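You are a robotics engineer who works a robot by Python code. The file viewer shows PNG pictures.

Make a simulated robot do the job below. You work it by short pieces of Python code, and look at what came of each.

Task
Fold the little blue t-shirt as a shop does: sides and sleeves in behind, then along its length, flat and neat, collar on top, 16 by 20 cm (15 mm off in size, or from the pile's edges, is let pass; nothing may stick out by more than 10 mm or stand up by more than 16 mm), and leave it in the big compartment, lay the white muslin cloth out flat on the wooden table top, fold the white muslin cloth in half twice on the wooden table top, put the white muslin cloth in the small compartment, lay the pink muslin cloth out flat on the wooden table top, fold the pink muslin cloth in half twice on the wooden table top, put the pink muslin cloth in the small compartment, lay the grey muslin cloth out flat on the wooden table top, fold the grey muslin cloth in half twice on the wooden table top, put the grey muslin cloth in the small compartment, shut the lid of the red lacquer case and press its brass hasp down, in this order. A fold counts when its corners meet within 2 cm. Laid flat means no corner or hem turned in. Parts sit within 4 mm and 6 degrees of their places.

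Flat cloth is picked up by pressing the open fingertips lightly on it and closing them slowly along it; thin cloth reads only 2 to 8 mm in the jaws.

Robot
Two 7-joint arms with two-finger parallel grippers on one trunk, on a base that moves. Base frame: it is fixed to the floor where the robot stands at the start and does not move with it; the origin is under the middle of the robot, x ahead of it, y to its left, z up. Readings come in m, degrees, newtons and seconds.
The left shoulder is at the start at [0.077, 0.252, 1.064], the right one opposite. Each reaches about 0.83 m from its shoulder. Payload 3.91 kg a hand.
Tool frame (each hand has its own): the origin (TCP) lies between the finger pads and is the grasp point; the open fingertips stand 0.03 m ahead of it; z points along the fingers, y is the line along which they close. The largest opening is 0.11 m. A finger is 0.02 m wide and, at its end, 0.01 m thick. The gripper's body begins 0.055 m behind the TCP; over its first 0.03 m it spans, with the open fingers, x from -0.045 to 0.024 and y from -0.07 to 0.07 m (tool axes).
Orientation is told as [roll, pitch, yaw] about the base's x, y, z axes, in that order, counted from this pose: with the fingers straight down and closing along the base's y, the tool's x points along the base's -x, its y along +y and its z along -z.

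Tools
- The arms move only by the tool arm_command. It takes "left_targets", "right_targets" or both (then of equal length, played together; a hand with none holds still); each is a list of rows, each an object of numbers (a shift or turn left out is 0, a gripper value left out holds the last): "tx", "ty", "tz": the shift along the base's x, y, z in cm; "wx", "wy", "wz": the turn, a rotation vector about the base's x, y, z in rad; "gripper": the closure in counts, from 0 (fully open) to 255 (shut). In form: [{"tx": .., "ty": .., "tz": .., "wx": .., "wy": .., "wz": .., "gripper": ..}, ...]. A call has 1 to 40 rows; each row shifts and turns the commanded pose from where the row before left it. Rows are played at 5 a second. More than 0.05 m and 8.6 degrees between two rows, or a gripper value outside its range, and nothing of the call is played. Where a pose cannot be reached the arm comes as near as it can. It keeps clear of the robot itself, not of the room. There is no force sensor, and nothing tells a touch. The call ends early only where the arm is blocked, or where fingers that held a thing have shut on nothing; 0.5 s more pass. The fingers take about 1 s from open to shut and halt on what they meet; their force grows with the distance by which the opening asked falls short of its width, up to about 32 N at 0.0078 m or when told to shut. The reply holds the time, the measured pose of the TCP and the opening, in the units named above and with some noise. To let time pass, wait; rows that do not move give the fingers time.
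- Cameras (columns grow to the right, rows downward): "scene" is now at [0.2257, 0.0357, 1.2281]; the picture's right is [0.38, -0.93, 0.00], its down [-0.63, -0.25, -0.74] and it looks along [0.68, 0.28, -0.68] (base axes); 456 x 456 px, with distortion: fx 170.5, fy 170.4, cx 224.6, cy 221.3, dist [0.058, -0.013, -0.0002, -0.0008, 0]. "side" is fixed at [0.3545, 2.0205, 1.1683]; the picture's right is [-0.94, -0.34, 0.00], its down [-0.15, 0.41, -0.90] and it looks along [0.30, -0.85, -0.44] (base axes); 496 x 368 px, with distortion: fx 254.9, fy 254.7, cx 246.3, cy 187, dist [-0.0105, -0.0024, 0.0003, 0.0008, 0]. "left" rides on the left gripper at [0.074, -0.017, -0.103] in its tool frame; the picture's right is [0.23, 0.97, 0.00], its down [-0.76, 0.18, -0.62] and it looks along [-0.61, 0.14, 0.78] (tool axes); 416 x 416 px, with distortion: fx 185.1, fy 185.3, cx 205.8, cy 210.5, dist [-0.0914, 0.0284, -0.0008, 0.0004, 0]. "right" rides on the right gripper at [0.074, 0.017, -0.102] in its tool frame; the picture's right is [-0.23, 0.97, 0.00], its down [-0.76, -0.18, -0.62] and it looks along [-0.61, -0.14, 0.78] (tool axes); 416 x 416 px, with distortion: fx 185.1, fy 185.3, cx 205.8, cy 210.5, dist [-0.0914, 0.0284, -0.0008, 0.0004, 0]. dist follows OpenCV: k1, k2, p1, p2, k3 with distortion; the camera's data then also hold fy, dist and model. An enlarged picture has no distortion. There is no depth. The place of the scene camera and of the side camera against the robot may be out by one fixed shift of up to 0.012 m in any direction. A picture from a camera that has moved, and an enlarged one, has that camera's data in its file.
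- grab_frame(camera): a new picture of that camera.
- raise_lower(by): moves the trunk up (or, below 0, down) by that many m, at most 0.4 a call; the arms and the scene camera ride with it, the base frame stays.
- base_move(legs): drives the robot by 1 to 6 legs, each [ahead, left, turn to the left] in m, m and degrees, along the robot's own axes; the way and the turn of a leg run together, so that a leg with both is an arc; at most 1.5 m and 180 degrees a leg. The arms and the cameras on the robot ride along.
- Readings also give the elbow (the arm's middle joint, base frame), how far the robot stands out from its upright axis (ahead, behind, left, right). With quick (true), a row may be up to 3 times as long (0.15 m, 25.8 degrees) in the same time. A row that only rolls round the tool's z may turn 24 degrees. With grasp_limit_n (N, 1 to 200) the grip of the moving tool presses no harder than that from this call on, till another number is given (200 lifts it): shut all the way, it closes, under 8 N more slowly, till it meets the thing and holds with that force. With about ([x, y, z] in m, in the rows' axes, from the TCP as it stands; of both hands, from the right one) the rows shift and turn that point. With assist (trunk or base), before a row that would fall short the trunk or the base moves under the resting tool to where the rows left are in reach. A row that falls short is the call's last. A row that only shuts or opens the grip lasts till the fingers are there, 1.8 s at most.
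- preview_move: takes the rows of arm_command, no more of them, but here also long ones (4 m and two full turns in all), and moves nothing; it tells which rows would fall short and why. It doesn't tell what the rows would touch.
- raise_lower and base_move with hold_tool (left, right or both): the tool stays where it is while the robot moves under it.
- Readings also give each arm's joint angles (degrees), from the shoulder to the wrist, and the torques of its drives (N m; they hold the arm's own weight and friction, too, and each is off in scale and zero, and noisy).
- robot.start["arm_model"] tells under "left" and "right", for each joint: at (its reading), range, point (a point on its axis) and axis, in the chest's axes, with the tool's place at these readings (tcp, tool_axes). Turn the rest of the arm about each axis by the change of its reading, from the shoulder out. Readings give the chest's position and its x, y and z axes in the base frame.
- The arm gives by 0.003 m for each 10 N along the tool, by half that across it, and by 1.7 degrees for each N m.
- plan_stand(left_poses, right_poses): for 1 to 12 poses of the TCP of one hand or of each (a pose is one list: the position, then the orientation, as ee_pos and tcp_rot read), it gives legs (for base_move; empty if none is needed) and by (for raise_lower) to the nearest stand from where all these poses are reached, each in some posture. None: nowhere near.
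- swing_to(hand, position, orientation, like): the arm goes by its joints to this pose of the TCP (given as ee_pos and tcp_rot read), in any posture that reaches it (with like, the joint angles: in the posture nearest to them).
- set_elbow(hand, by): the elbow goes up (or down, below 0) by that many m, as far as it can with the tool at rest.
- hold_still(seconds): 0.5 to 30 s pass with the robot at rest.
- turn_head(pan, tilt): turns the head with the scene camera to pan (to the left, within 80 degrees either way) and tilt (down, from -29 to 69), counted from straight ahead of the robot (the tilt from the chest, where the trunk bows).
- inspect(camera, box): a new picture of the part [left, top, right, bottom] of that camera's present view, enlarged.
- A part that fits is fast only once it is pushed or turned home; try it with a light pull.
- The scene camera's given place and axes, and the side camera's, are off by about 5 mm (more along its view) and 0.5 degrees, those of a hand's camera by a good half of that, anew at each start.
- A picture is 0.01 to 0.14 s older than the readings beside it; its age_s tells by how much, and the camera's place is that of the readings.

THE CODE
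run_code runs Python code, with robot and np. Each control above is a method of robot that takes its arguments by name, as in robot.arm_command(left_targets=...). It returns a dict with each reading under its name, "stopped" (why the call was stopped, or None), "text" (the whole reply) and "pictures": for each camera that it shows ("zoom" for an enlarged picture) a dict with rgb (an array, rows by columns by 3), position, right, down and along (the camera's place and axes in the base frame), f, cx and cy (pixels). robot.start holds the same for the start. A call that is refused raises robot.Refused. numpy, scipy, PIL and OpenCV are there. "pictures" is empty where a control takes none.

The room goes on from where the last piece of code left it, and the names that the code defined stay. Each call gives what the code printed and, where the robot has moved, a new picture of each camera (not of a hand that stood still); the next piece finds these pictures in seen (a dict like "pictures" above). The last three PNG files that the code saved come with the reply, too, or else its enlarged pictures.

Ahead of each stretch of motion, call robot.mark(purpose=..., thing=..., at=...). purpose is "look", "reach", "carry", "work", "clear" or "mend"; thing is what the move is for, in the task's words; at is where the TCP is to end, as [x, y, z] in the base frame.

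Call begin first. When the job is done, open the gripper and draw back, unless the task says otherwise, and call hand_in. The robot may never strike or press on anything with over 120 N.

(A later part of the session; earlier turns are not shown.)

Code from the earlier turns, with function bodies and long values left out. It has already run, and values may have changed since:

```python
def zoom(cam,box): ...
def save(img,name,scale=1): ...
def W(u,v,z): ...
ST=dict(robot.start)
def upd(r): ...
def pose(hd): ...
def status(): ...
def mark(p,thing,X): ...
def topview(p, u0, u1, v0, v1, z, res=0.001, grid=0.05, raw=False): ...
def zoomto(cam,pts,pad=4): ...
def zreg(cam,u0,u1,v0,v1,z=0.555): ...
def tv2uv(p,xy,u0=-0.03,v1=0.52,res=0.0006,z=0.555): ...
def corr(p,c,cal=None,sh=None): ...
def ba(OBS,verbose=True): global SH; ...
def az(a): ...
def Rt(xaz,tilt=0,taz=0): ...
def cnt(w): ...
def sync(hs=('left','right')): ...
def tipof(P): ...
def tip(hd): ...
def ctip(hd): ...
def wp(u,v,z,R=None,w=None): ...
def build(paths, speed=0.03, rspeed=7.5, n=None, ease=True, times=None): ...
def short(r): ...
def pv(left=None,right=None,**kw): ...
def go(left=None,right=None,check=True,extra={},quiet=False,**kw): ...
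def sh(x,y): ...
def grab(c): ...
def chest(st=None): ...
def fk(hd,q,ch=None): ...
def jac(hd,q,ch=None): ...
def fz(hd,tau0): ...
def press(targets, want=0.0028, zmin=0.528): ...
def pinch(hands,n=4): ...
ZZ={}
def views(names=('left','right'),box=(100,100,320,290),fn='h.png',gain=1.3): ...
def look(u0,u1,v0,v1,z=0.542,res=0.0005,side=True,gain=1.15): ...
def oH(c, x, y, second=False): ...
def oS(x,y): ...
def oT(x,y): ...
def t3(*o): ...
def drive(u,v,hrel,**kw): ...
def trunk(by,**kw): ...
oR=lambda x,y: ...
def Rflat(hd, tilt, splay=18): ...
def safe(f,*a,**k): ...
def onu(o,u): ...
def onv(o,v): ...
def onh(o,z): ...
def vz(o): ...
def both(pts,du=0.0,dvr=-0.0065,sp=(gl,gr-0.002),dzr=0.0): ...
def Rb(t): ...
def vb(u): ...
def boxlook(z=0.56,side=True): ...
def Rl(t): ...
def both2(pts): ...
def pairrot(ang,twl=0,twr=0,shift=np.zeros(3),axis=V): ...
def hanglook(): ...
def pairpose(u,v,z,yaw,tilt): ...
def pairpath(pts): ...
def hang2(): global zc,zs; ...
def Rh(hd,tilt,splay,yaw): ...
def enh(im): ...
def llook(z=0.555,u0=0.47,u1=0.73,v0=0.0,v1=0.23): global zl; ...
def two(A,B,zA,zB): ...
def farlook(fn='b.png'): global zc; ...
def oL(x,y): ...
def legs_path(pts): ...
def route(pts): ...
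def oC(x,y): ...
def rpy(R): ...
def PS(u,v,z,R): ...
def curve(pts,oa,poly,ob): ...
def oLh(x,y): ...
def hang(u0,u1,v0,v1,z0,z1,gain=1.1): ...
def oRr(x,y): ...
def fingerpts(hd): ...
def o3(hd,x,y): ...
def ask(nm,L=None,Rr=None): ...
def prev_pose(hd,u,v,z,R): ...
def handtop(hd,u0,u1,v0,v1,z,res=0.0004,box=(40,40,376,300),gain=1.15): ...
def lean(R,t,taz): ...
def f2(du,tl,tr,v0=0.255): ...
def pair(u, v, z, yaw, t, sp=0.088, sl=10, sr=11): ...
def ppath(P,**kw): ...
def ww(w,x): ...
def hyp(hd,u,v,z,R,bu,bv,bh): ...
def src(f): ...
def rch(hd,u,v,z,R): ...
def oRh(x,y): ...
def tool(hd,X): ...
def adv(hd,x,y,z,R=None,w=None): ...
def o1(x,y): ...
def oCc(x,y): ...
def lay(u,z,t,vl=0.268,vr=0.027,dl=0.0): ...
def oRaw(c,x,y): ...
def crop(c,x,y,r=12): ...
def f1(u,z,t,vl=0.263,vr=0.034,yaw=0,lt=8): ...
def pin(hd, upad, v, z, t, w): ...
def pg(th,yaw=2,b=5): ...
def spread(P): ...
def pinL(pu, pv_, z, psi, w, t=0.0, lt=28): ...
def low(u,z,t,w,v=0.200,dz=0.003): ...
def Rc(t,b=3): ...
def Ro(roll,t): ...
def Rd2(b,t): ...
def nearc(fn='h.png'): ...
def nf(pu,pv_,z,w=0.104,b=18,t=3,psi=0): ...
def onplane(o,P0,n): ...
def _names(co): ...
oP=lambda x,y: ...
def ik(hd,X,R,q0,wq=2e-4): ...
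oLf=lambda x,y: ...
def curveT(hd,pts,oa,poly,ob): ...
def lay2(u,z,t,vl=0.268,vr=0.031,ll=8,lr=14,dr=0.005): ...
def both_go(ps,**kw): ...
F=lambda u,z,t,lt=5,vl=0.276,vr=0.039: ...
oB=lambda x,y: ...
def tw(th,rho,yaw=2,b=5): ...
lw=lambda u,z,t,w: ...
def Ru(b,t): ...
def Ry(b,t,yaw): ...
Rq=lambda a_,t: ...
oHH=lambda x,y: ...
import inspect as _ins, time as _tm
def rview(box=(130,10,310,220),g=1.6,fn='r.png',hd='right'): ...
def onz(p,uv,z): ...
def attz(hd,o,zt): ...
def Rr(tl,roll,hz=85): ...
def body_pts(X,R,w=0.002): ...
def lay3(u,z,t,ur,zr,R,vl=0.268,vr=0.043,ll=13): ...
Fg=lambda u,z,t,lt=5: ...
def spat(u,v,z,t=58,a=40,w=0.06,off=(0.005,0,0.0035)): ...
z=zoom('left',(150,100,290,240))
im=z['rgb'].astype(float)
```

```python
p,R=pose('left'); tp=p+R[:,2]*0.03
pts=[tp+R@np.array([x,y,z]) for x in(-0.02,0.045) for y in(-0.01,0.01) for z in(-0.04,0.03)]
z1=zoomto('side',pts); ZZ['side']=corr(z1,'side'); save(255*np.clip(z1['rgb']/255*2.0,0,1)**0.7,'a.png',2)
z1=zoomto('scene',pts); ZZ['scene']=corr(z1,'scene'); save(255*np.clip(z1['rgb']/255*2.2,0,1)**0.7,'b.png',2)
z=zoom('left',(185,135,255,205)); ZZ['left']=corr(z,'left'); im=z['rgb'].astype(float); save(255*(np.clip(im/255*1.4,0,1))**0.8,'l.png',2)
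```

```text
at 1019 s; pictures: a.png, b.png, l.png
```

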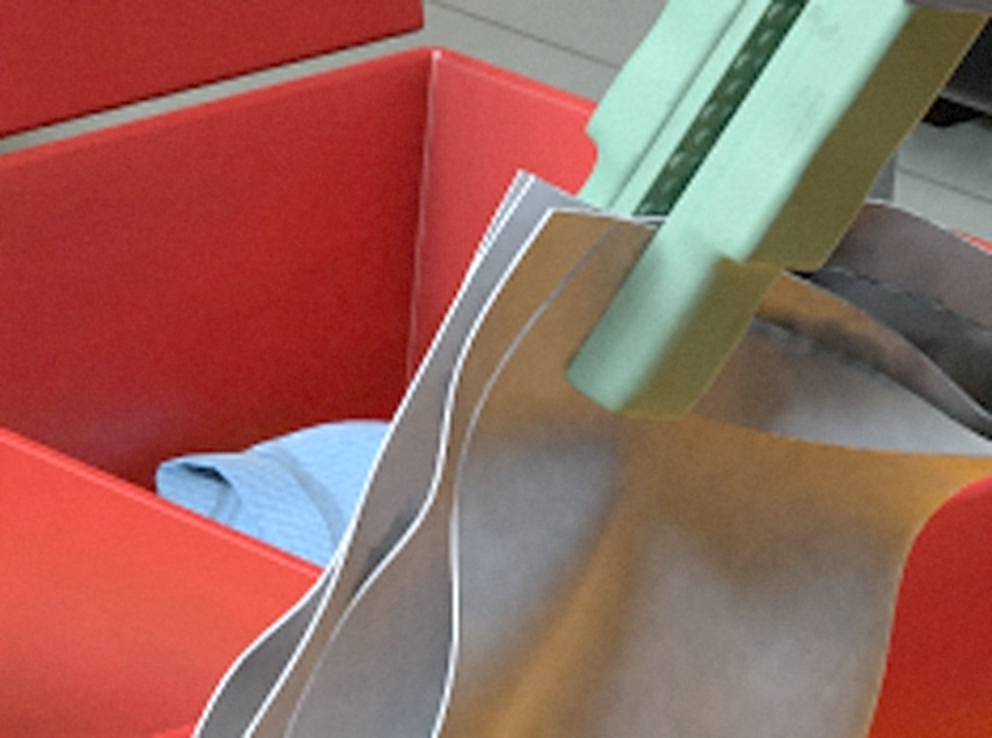

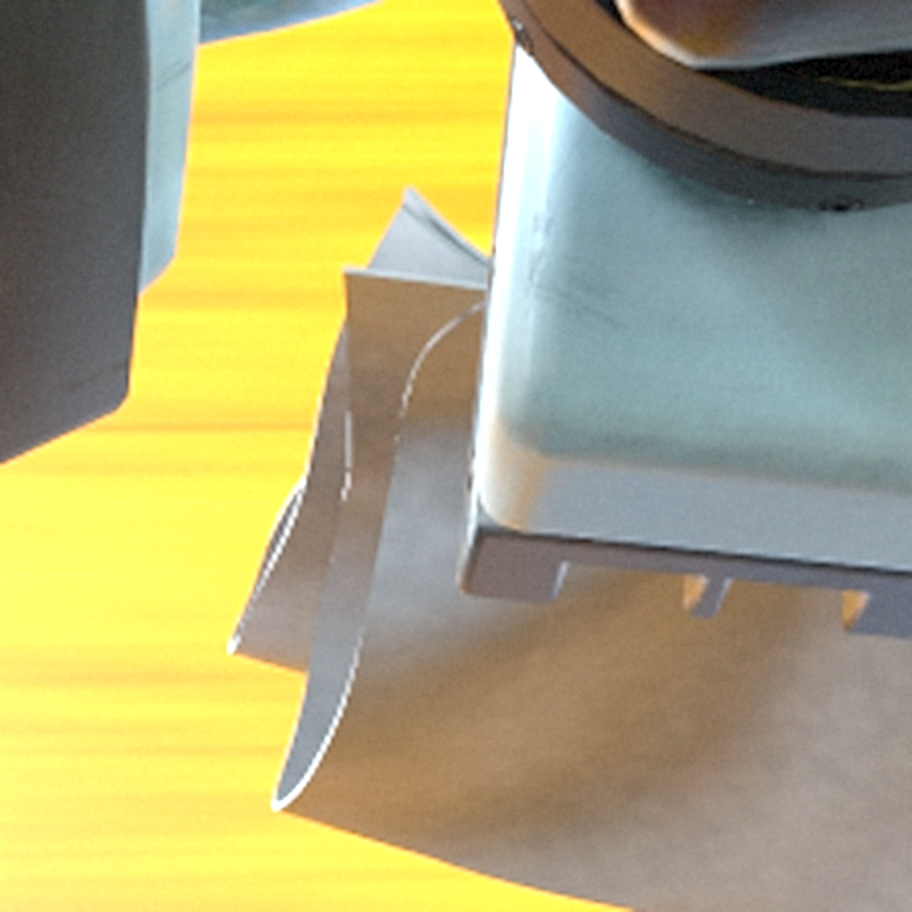

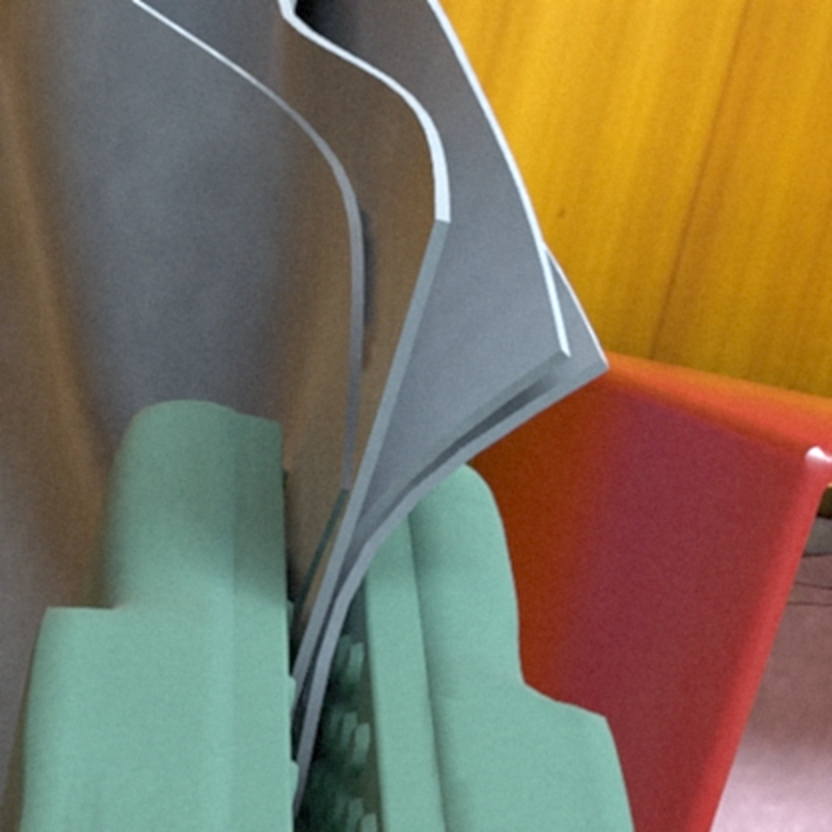

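```python
C={}
for nm,l,s in (('L1',(345,489),(616,224)),('L2',(443,220),(552,210)),('L3',(567,354),(527,177)),('L4',(606,366),(520,172))):
    X,e=t3(oLh(*l),oS(*s)); C[nm]=tool('left',X); print(nm,C[nm],e)
print('L2 scene',tool('left',t3(oLh(443,220),oC(344,270))[0]),'L4 scene',tool('left',t3(oLh(606,366),oC(409,187))[0]))
print('finger corner',tool('left',t3(oLh(281,424),oS(568,375))[0]))
for a in C:
    print(a,[round(np.linalg.norm(C[a]-C[b])*1000,1) for b in C])
```

```text
L1 [ 0.0187 -0.0039 -0.0228] [1. 1.]
L2 [ 0.0351 -0.0033 -0.024 ] [1.2 1.2]
L3 [ 0.0296  0.0056 -0.0234] [0.8 0.8]
L4 [ 0.0292  0.0076 -0.0231] [1.1 1.1]
L2 scene [ 0.031   0.0004 -0.0116] L4 scene [ 0.0246  0.0121 -0.0105]
finger corner [ 0.01   -0.0055  0.0015]
L1 [np.float64(0.0), np.float64(16.5), np.float64(14.5), np.float64(15.6)]
L2 [np.float64(16.5), np.float64(0.0), np.float64(10.5), np.float64(12.4)]
L3 [np.float64(14.5), np.float64(10.5), np.float64(0.0), np.float64(2.1)]
L4 [np.float64(15.6), np.float64(12.4), np.float64(2.1), np.float64(0.0)]
at 1019 s; pictures: none, as the robot has not moved
```

```python
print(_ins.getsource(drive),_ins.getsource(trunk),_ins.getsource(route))
mark('carry','grey muslin cloth',W(0.33,0.40,0.765))
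drive(-0.288,0.275,-135,hold_tool='left')
upd(robot.turn_head(pan=50,tilt=45))
trunk(-0.2,hold_tool='left')
status()
hang(0.30,0.74,0.20,0.46,0.54,0.80,gain=1.4)
```

```text
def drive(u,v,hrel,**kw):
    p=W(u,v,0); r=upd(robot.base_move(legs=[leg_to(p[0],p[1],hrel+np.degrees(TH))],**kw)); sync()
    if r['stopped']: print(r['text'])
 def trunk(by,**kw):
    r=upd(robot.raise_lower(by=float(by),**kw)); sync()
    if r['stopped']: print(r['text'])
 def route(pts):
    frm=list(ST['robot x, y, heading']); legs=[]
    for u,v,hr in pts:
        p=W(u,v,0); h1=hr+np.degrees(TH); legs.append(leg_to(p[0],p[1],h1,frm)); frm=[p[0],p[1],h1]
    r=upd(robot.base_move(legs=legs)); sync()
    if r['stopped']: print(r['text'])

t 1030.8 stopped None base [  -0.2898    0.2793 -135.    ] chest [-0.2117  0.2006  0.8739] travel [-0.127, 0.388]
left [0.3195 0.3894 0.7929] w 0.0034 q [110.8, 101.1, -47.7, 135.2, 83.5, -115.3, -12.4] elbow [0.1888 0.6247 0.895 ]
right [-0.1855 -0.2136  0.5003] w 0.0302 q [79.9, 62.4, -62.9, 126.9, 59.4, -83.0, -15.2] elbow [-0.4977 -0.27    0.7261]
at 1031 s; pictures: scene, right, side, b.png, a.png
```

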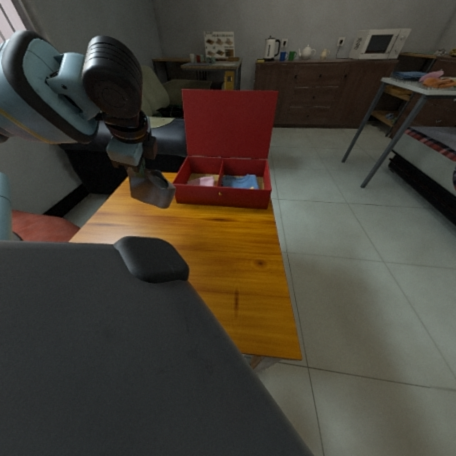

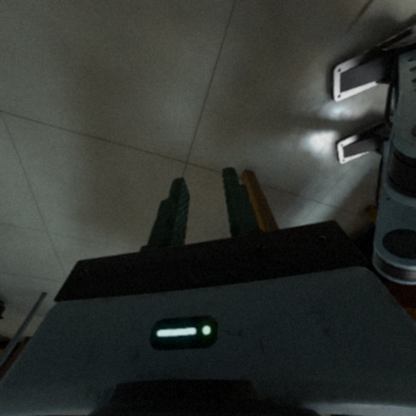

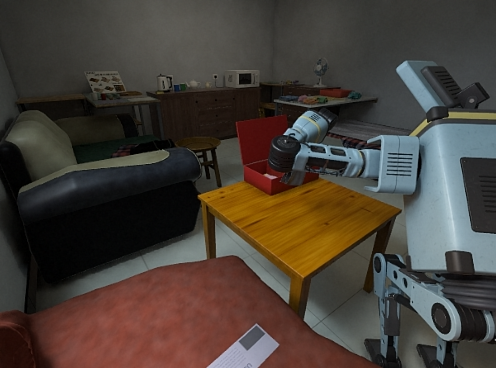

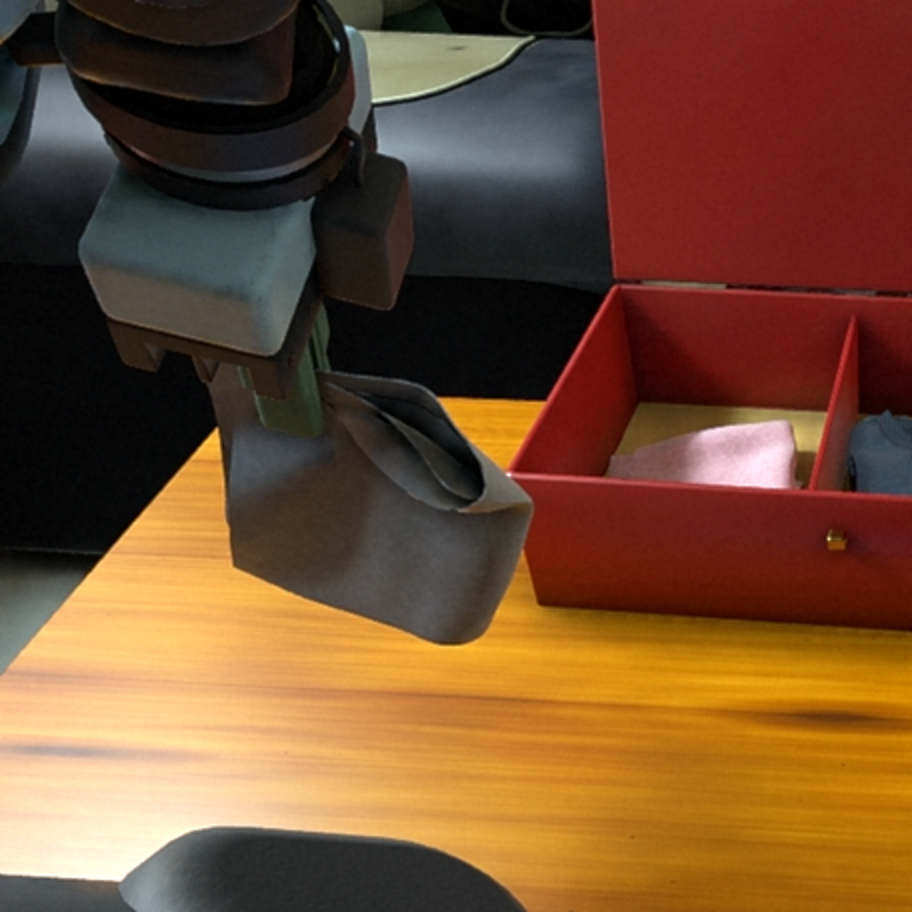

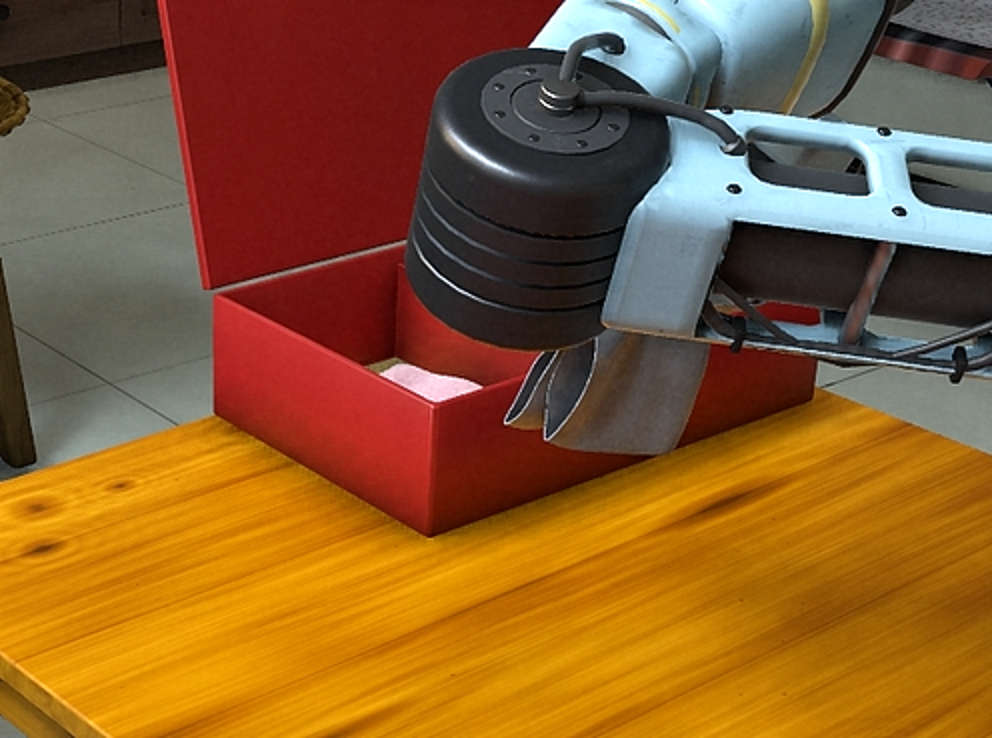

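```python
tp=tip('left'); print(tp)
a=t3(oC(235,565),oS(548,442)); print('bottom +v',a,(a[0]-tp).round(3))
b=t3(oC(455,643),oS(668,454)); print('bottom -v',b,(b[0]-tp).round(3))
for u in (0.29,0.30,0.31,0.32): print('loop',u,(onu(oC(532,505),u)-tp).round(3))
print('outer +v',(onv(oS(505,425),a[0][1]+0.008)-tp).round(3))
print('fingertip',onu(oC(292,434),0.32))
print('pink far corner',t3(oC(790,421),oS(400,362)), 'case corner', t3(oC(507,474),oS(436,404)))
print(onh(oC(790,421),0.56),onh(oC(612,458),0.548))
```

```text
[0.3294 0.3987 0.7662]
bottom +v (array([0.3286, 0.4552, 0.6807]), array([0.1, 0.1])) [-0.001  0.057 -0.085]
bottom -v (array([0.3212, 0.362 , 0.6488]), array([0.3, 0.3])) [-0.008 -0.037 -0.117]
loop 0.29 [-0.039 -0.102 -0.019]
loop 0.3 [-0.029 -0.097 -0.026]
loop 0.31 [-0.019 -0.093 -0.033]
loop 0.32 [-0.009 -0.089 -0.04 ]
outer +v [ 0.025  0.065 -0.082]
fingertip [0.32   0.399  0.7537]
pink far corner (array([0.6667, 0.2594, 0.563 ]), array([0.8, 0.8])) case corner (array([0.4851, 0.3924, 0.63  ]), array([0.5, 0.5]))
[0.6702 0.2601 0.56  ] [0.6321 0.3808 0.548 ]
at 1031 s; pictures: none, as the robot has not moved
```

```python
mark('carry','grey muslin cloth',W(0.68,0.307,0.69))
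go(left=[wp(0.47,0.345,0.795,Ru(18,20)),wp(0.62,0.309,0.775,Ru(19,24)),wp(0.672,0.307,0.73,Ru(18,26)),wp(0.68,0.307,0.692,Ru(16,26))],n=26)
robot.hold_still(seconds=0.6)
rview(box=(110,60,330,280),g=1.4,hd='left',fn='l.png')
hang(0.50,0.74,0.20,0.40,0.54,0.72,gain=1.5)
```

```text
left tip [0.6804 0.3074 0.6914] err mm [ 0.3627  0.3515 -0.6365] w 0.0034 rot err 0.15 rows 26
at 1037 s; pictures: scene, left, side, l.png, b.png, a.png
```

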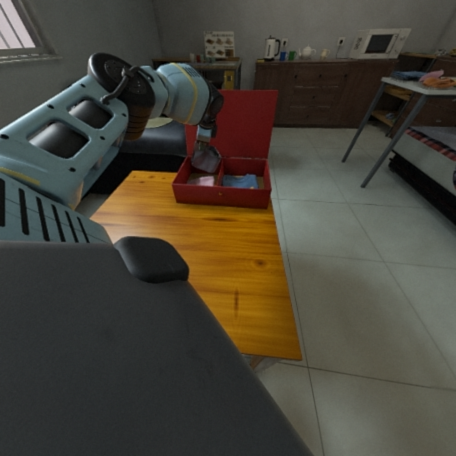

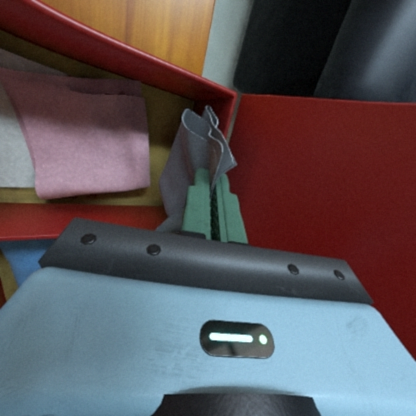

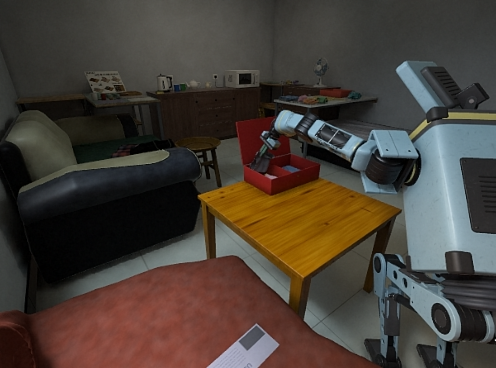

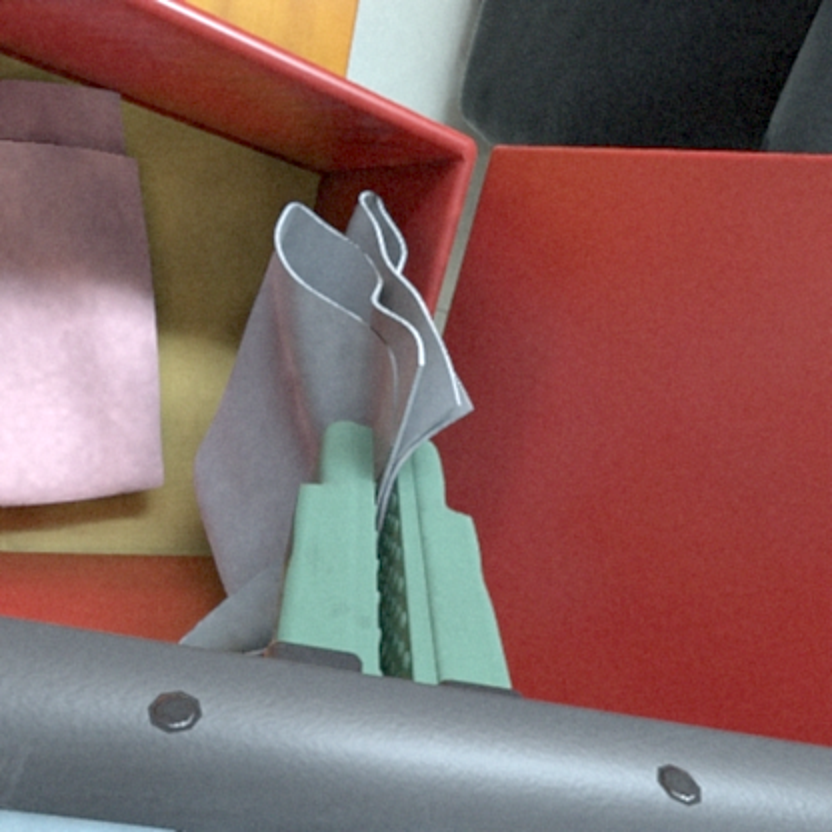

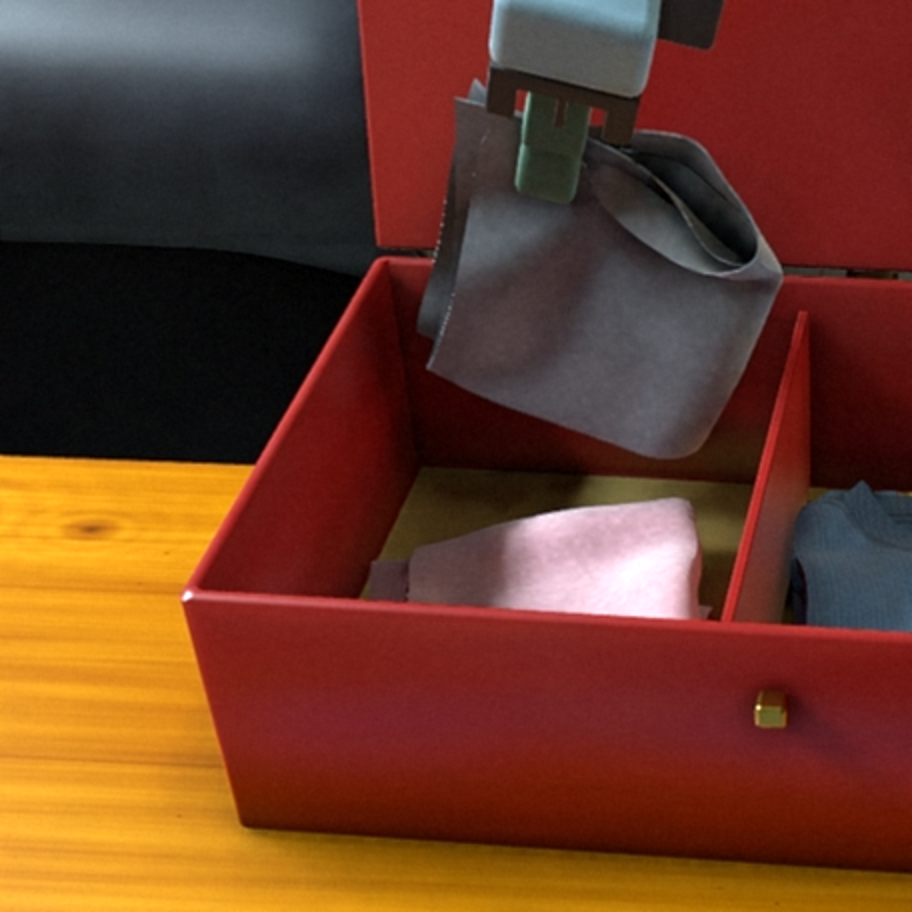

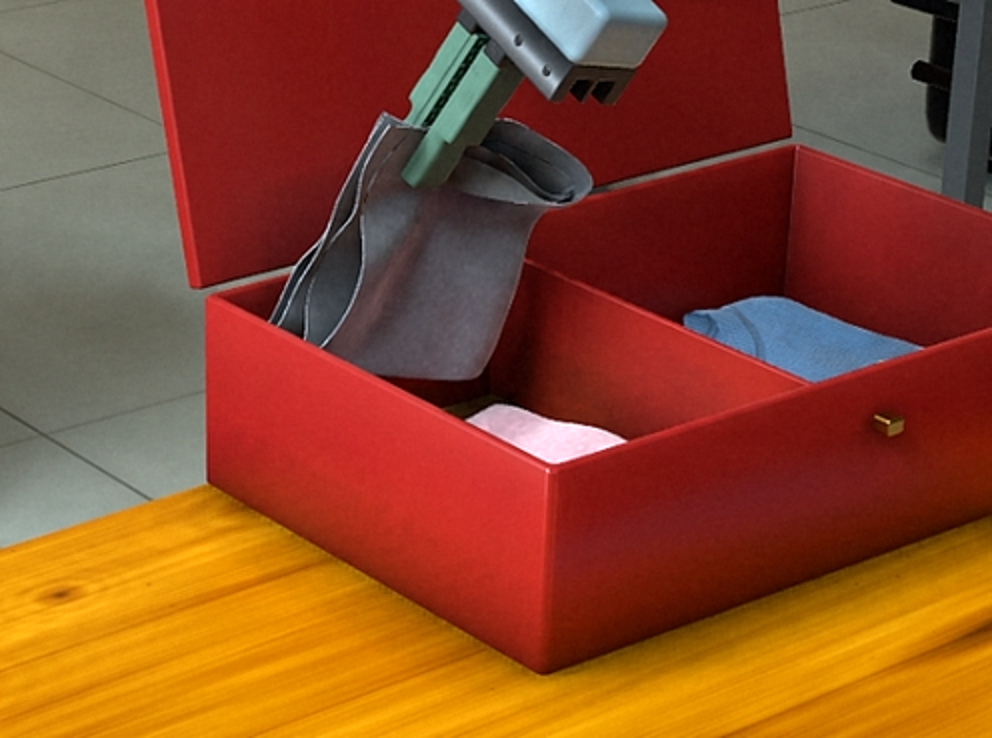

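```python
mark('carry','grey muslin cloth',W(0.603,0.327,0.629))
go(left=[wp(0.68,0.311,0.671,Ru(13,27)),wp(0.666,0.323,0.658,Ru(7,29)),wp(0.645,0.332,0.648,Ru(3,31)),wp(0.625,0.330,0.639,Ry(3,32,4))],n=14)
rview(box=(90,50,330,290),g=1.4,hd='left',fn='l.png')
hang(0.50,0.74,0.20,0.40,0.54,0.68,gain=1.5)
```

```text
left tip [0.6251 0.3301 0.6389] err mm [ 0.1486  0.1477 -0.1209] w 0.0034 rot err 0.27 rows 14
at 1041 s; pictures: scene, left, side, l.png, b.png, a.png
```

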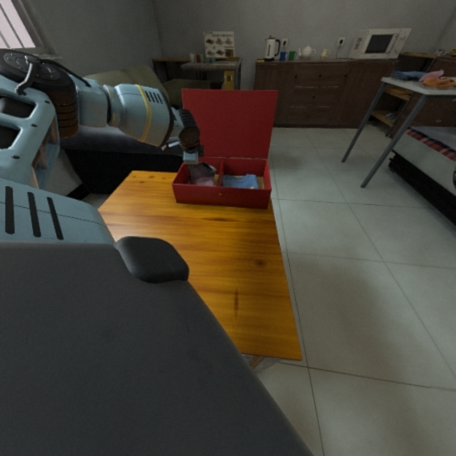

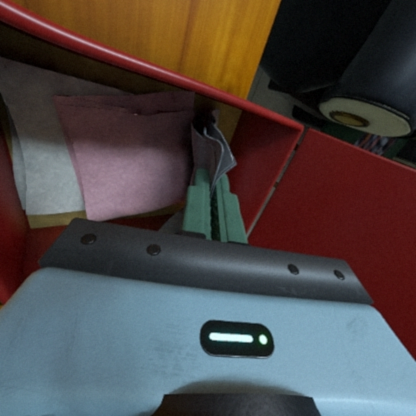

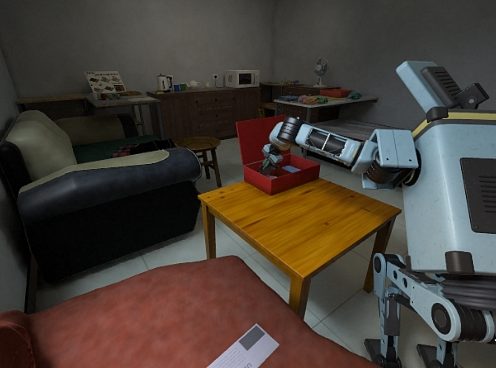

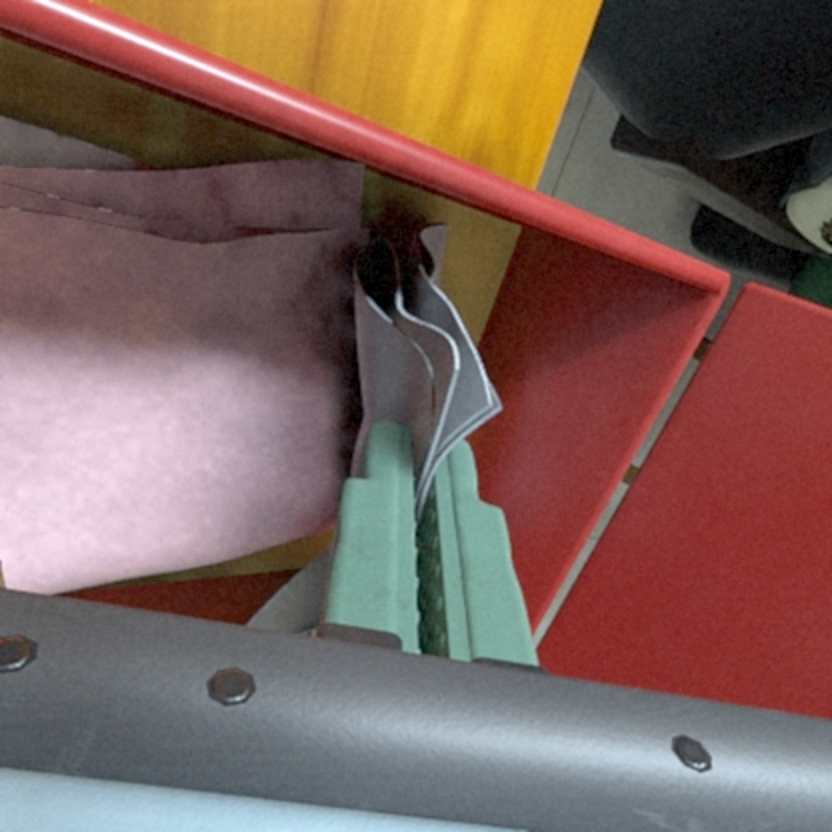

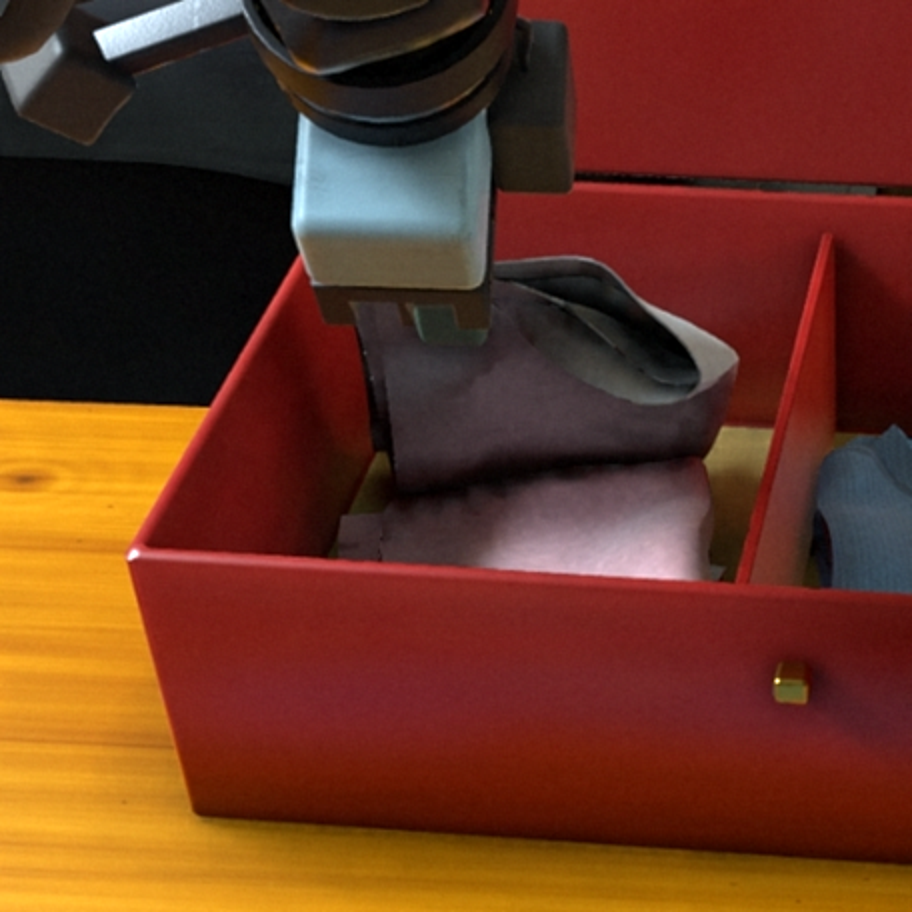

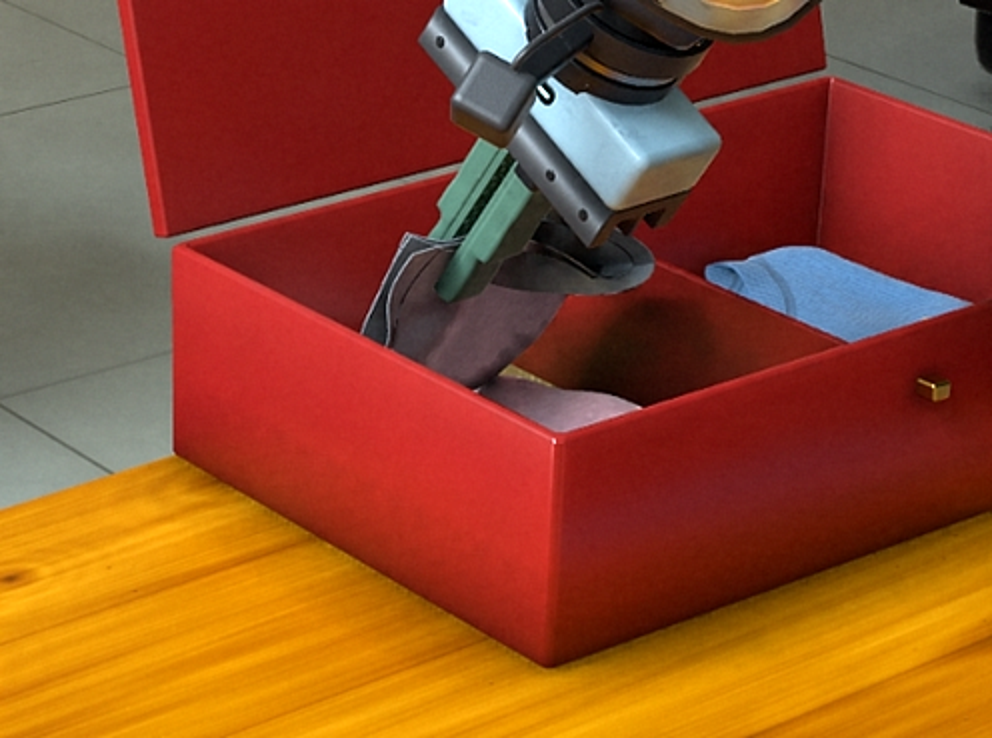

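```python
mark('carry','grey muslin cloth',W(0.563,0.331,0.603))
go(left=[wp(0.603,0.328,0.629,Ry(3,32,6)),wp(0.582,0.329,0.617,Ry(2,32,6)),wp(0.563,0.331,0.603,Ry(1,29,5))],n=10)
rview(box=(90,50,330,290),g=1.6,hd='left',fn='l.png')
hang(0.50,0.74,0.20,0.40,0.54,0.68,gain=1.5)
```

```text
left tip [0.5623 0.3314 0.6028] err mm [-0.7064  0.4321 -0.2092] w 0.0034 rot err 0.44 rows 10
at 1043 s; pictures: scene, left, side, l.png, b.png, a.png
```

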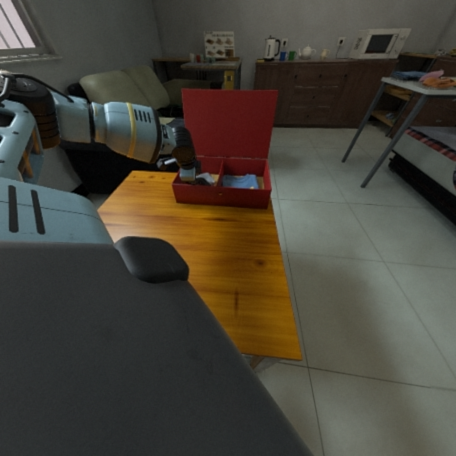

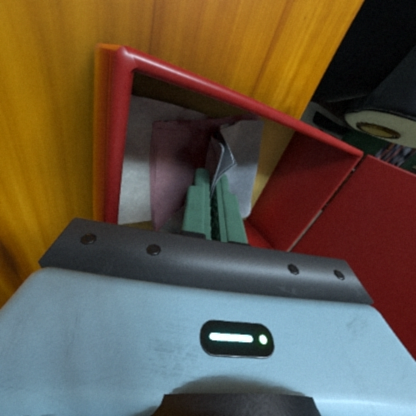

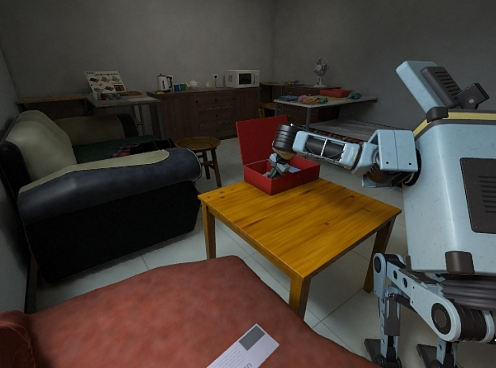

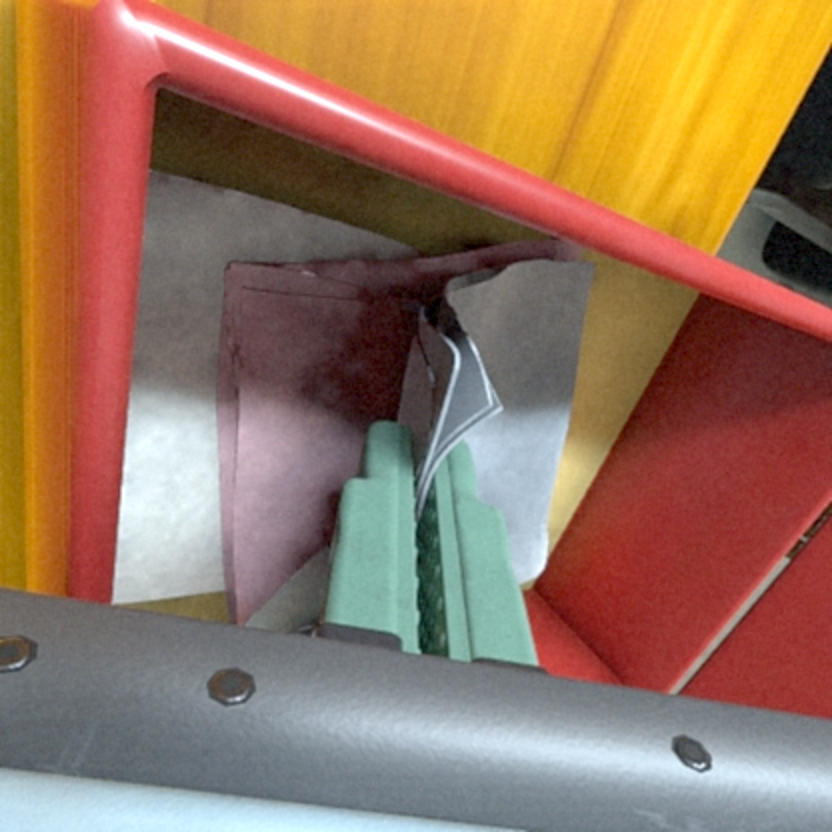

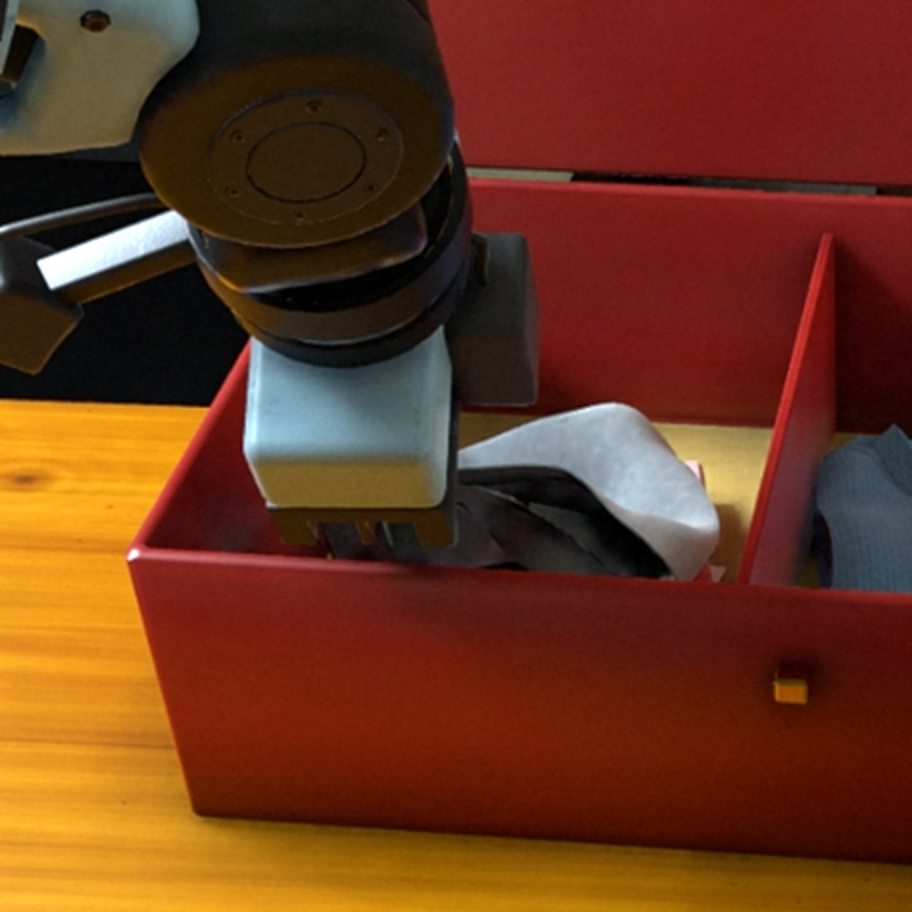

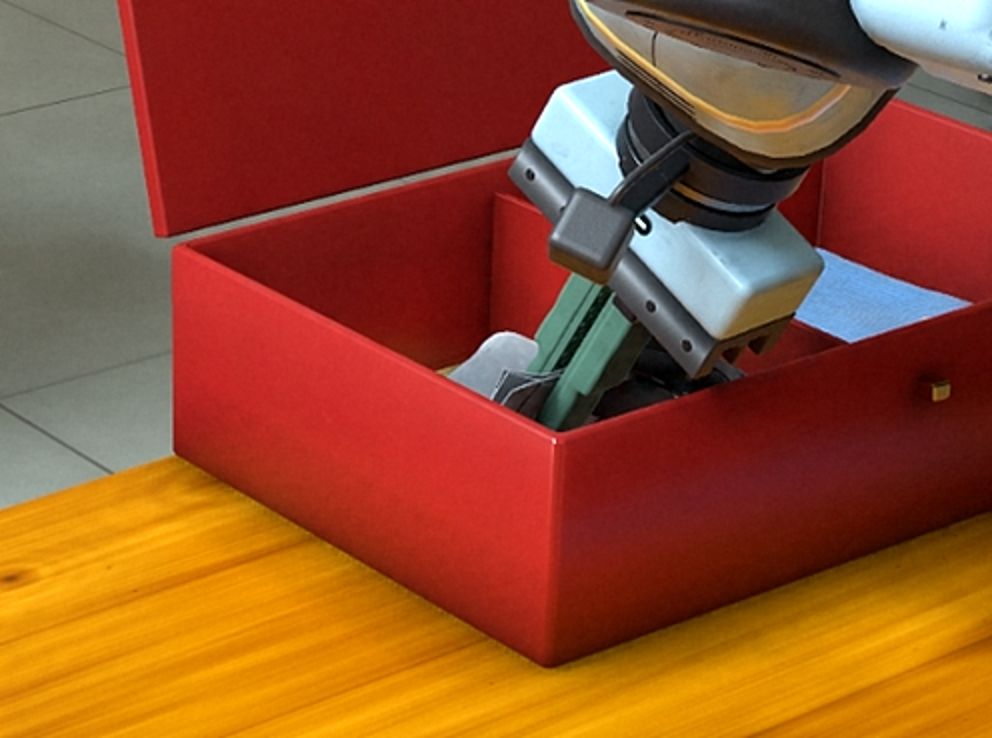

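```python
print('far corner',onh(oLh(595,263),0.555),'pink corner',onh(oLh(229,263),0.553))
go(left=[wp(0.549,0.333,0.594,Ry(1,25,5))],n=4)
mark('clear','grey muslin cloth',W(0.545,0.325,0.68))
go(left=[(None,None,0.014)],n=3,ease=False)
go(left=[wp(0.538,0.336,0.612,Ry(1,24,5)),wp(0.533,0.335,0.635,Ry(1,22,5)),wp(0.545,0.325,0.68,Ry(1,16,5))],n=9)
robot.hold_still(seconds=0.6)
rview(box=(110,80,310,280),g=1.6,hd='left',fn='l.png')
hang(0.50,0.74,0.20,0.40,0.54,0.68,gain=1.5)
```

```text
far corner [0.6427 0.3836 0.555 ] pink corner [0.5247 0.3591 0.553 ]
left tip [0.5494 0.3327 0.5932] err mm [ 0.4465 -0.3204 -0.7644] w 0.0034 rot err 0.16 rows 4
left tip [0.5496 0.333  0.5933] err mm [ 0.5909  0.01   -0.6644] w 0.014 rot err 0.16 rows 3
left tip [0.5447 0.3252 0.6799] err mm [-0.304   0.1898 -0.1212] w 0.014 rot err 0.28 rows 9
at 1048 s; pictures: scene, left, side, l.png, b.png, a.png
```

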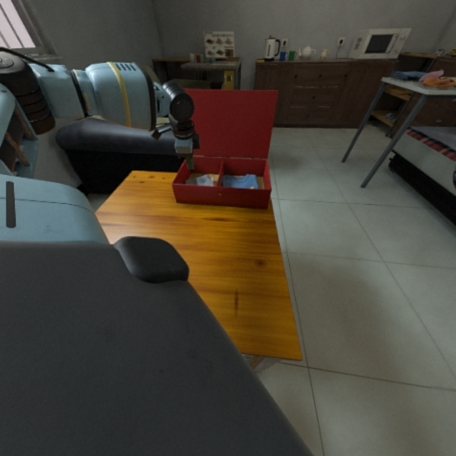

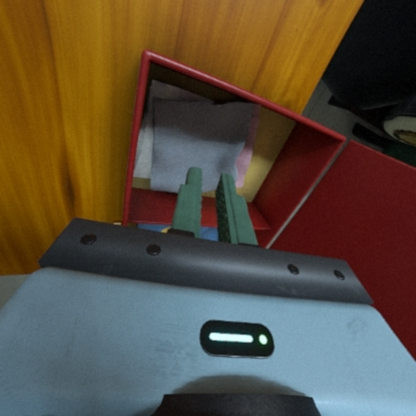

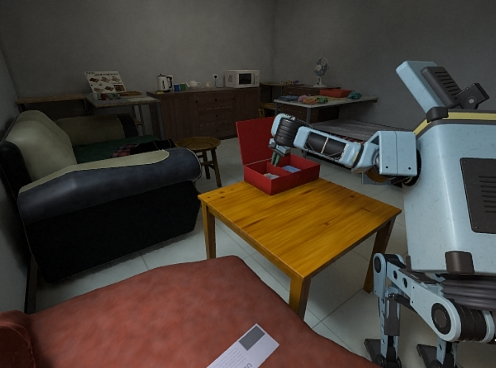

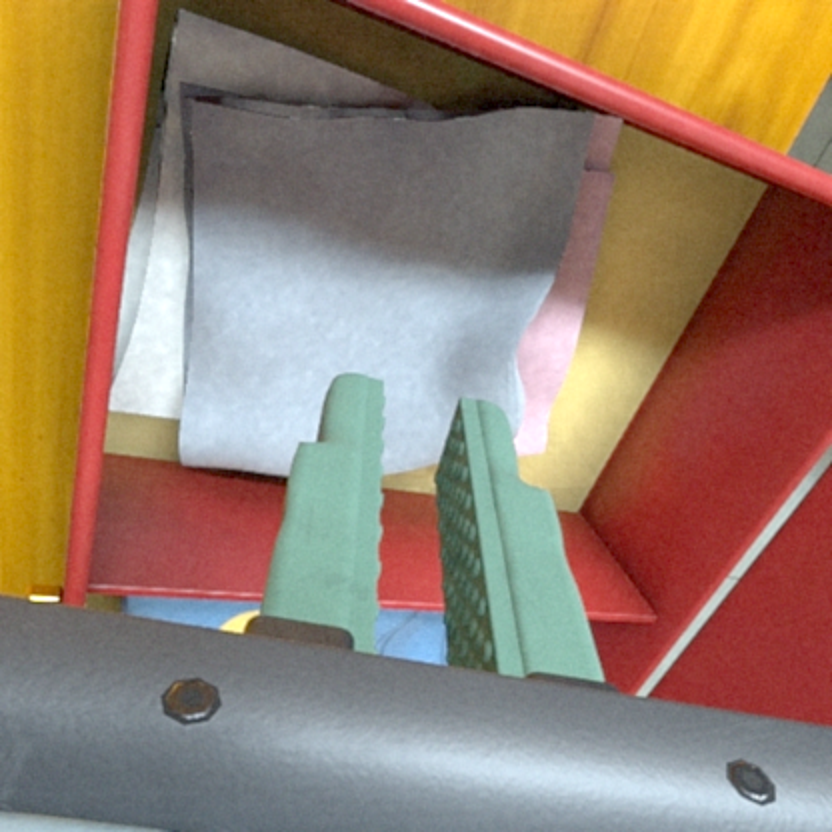

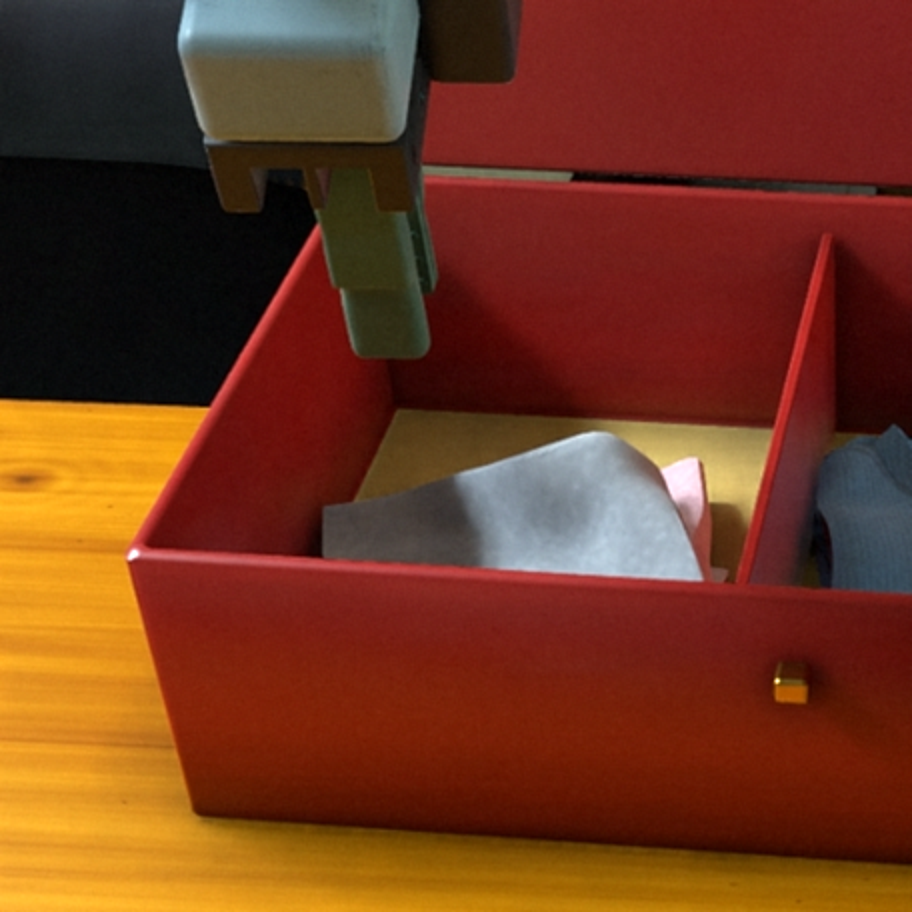

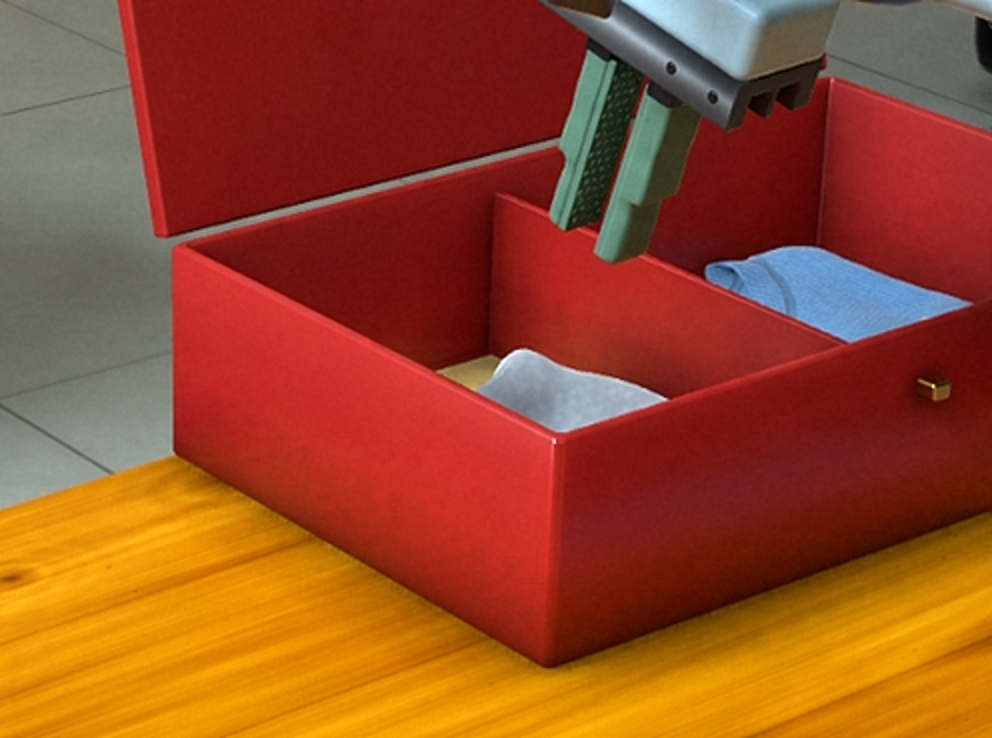

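```python
z=zoom('left',(140,80,200,140)); ZZ['left']=corr(z,'left'); im=z['rgb'].astype(float); save(255*(np.clip(im/255*3.0,0,1))**0.8,'l.png',2)
print('peak',t3(oC(597,433),oS(522,350)))
a=handtop('left',0.48,0.70,0.22,0.40,0.558,res=0.0003,box=(120,60,300,240),gain=2.0); save(a,'h.png')
```

```text
peak (array([0.6229, 0.2861, 0.5911]), array([0., 0.]))
at 1048 s; pictures: l.png, h.png
```

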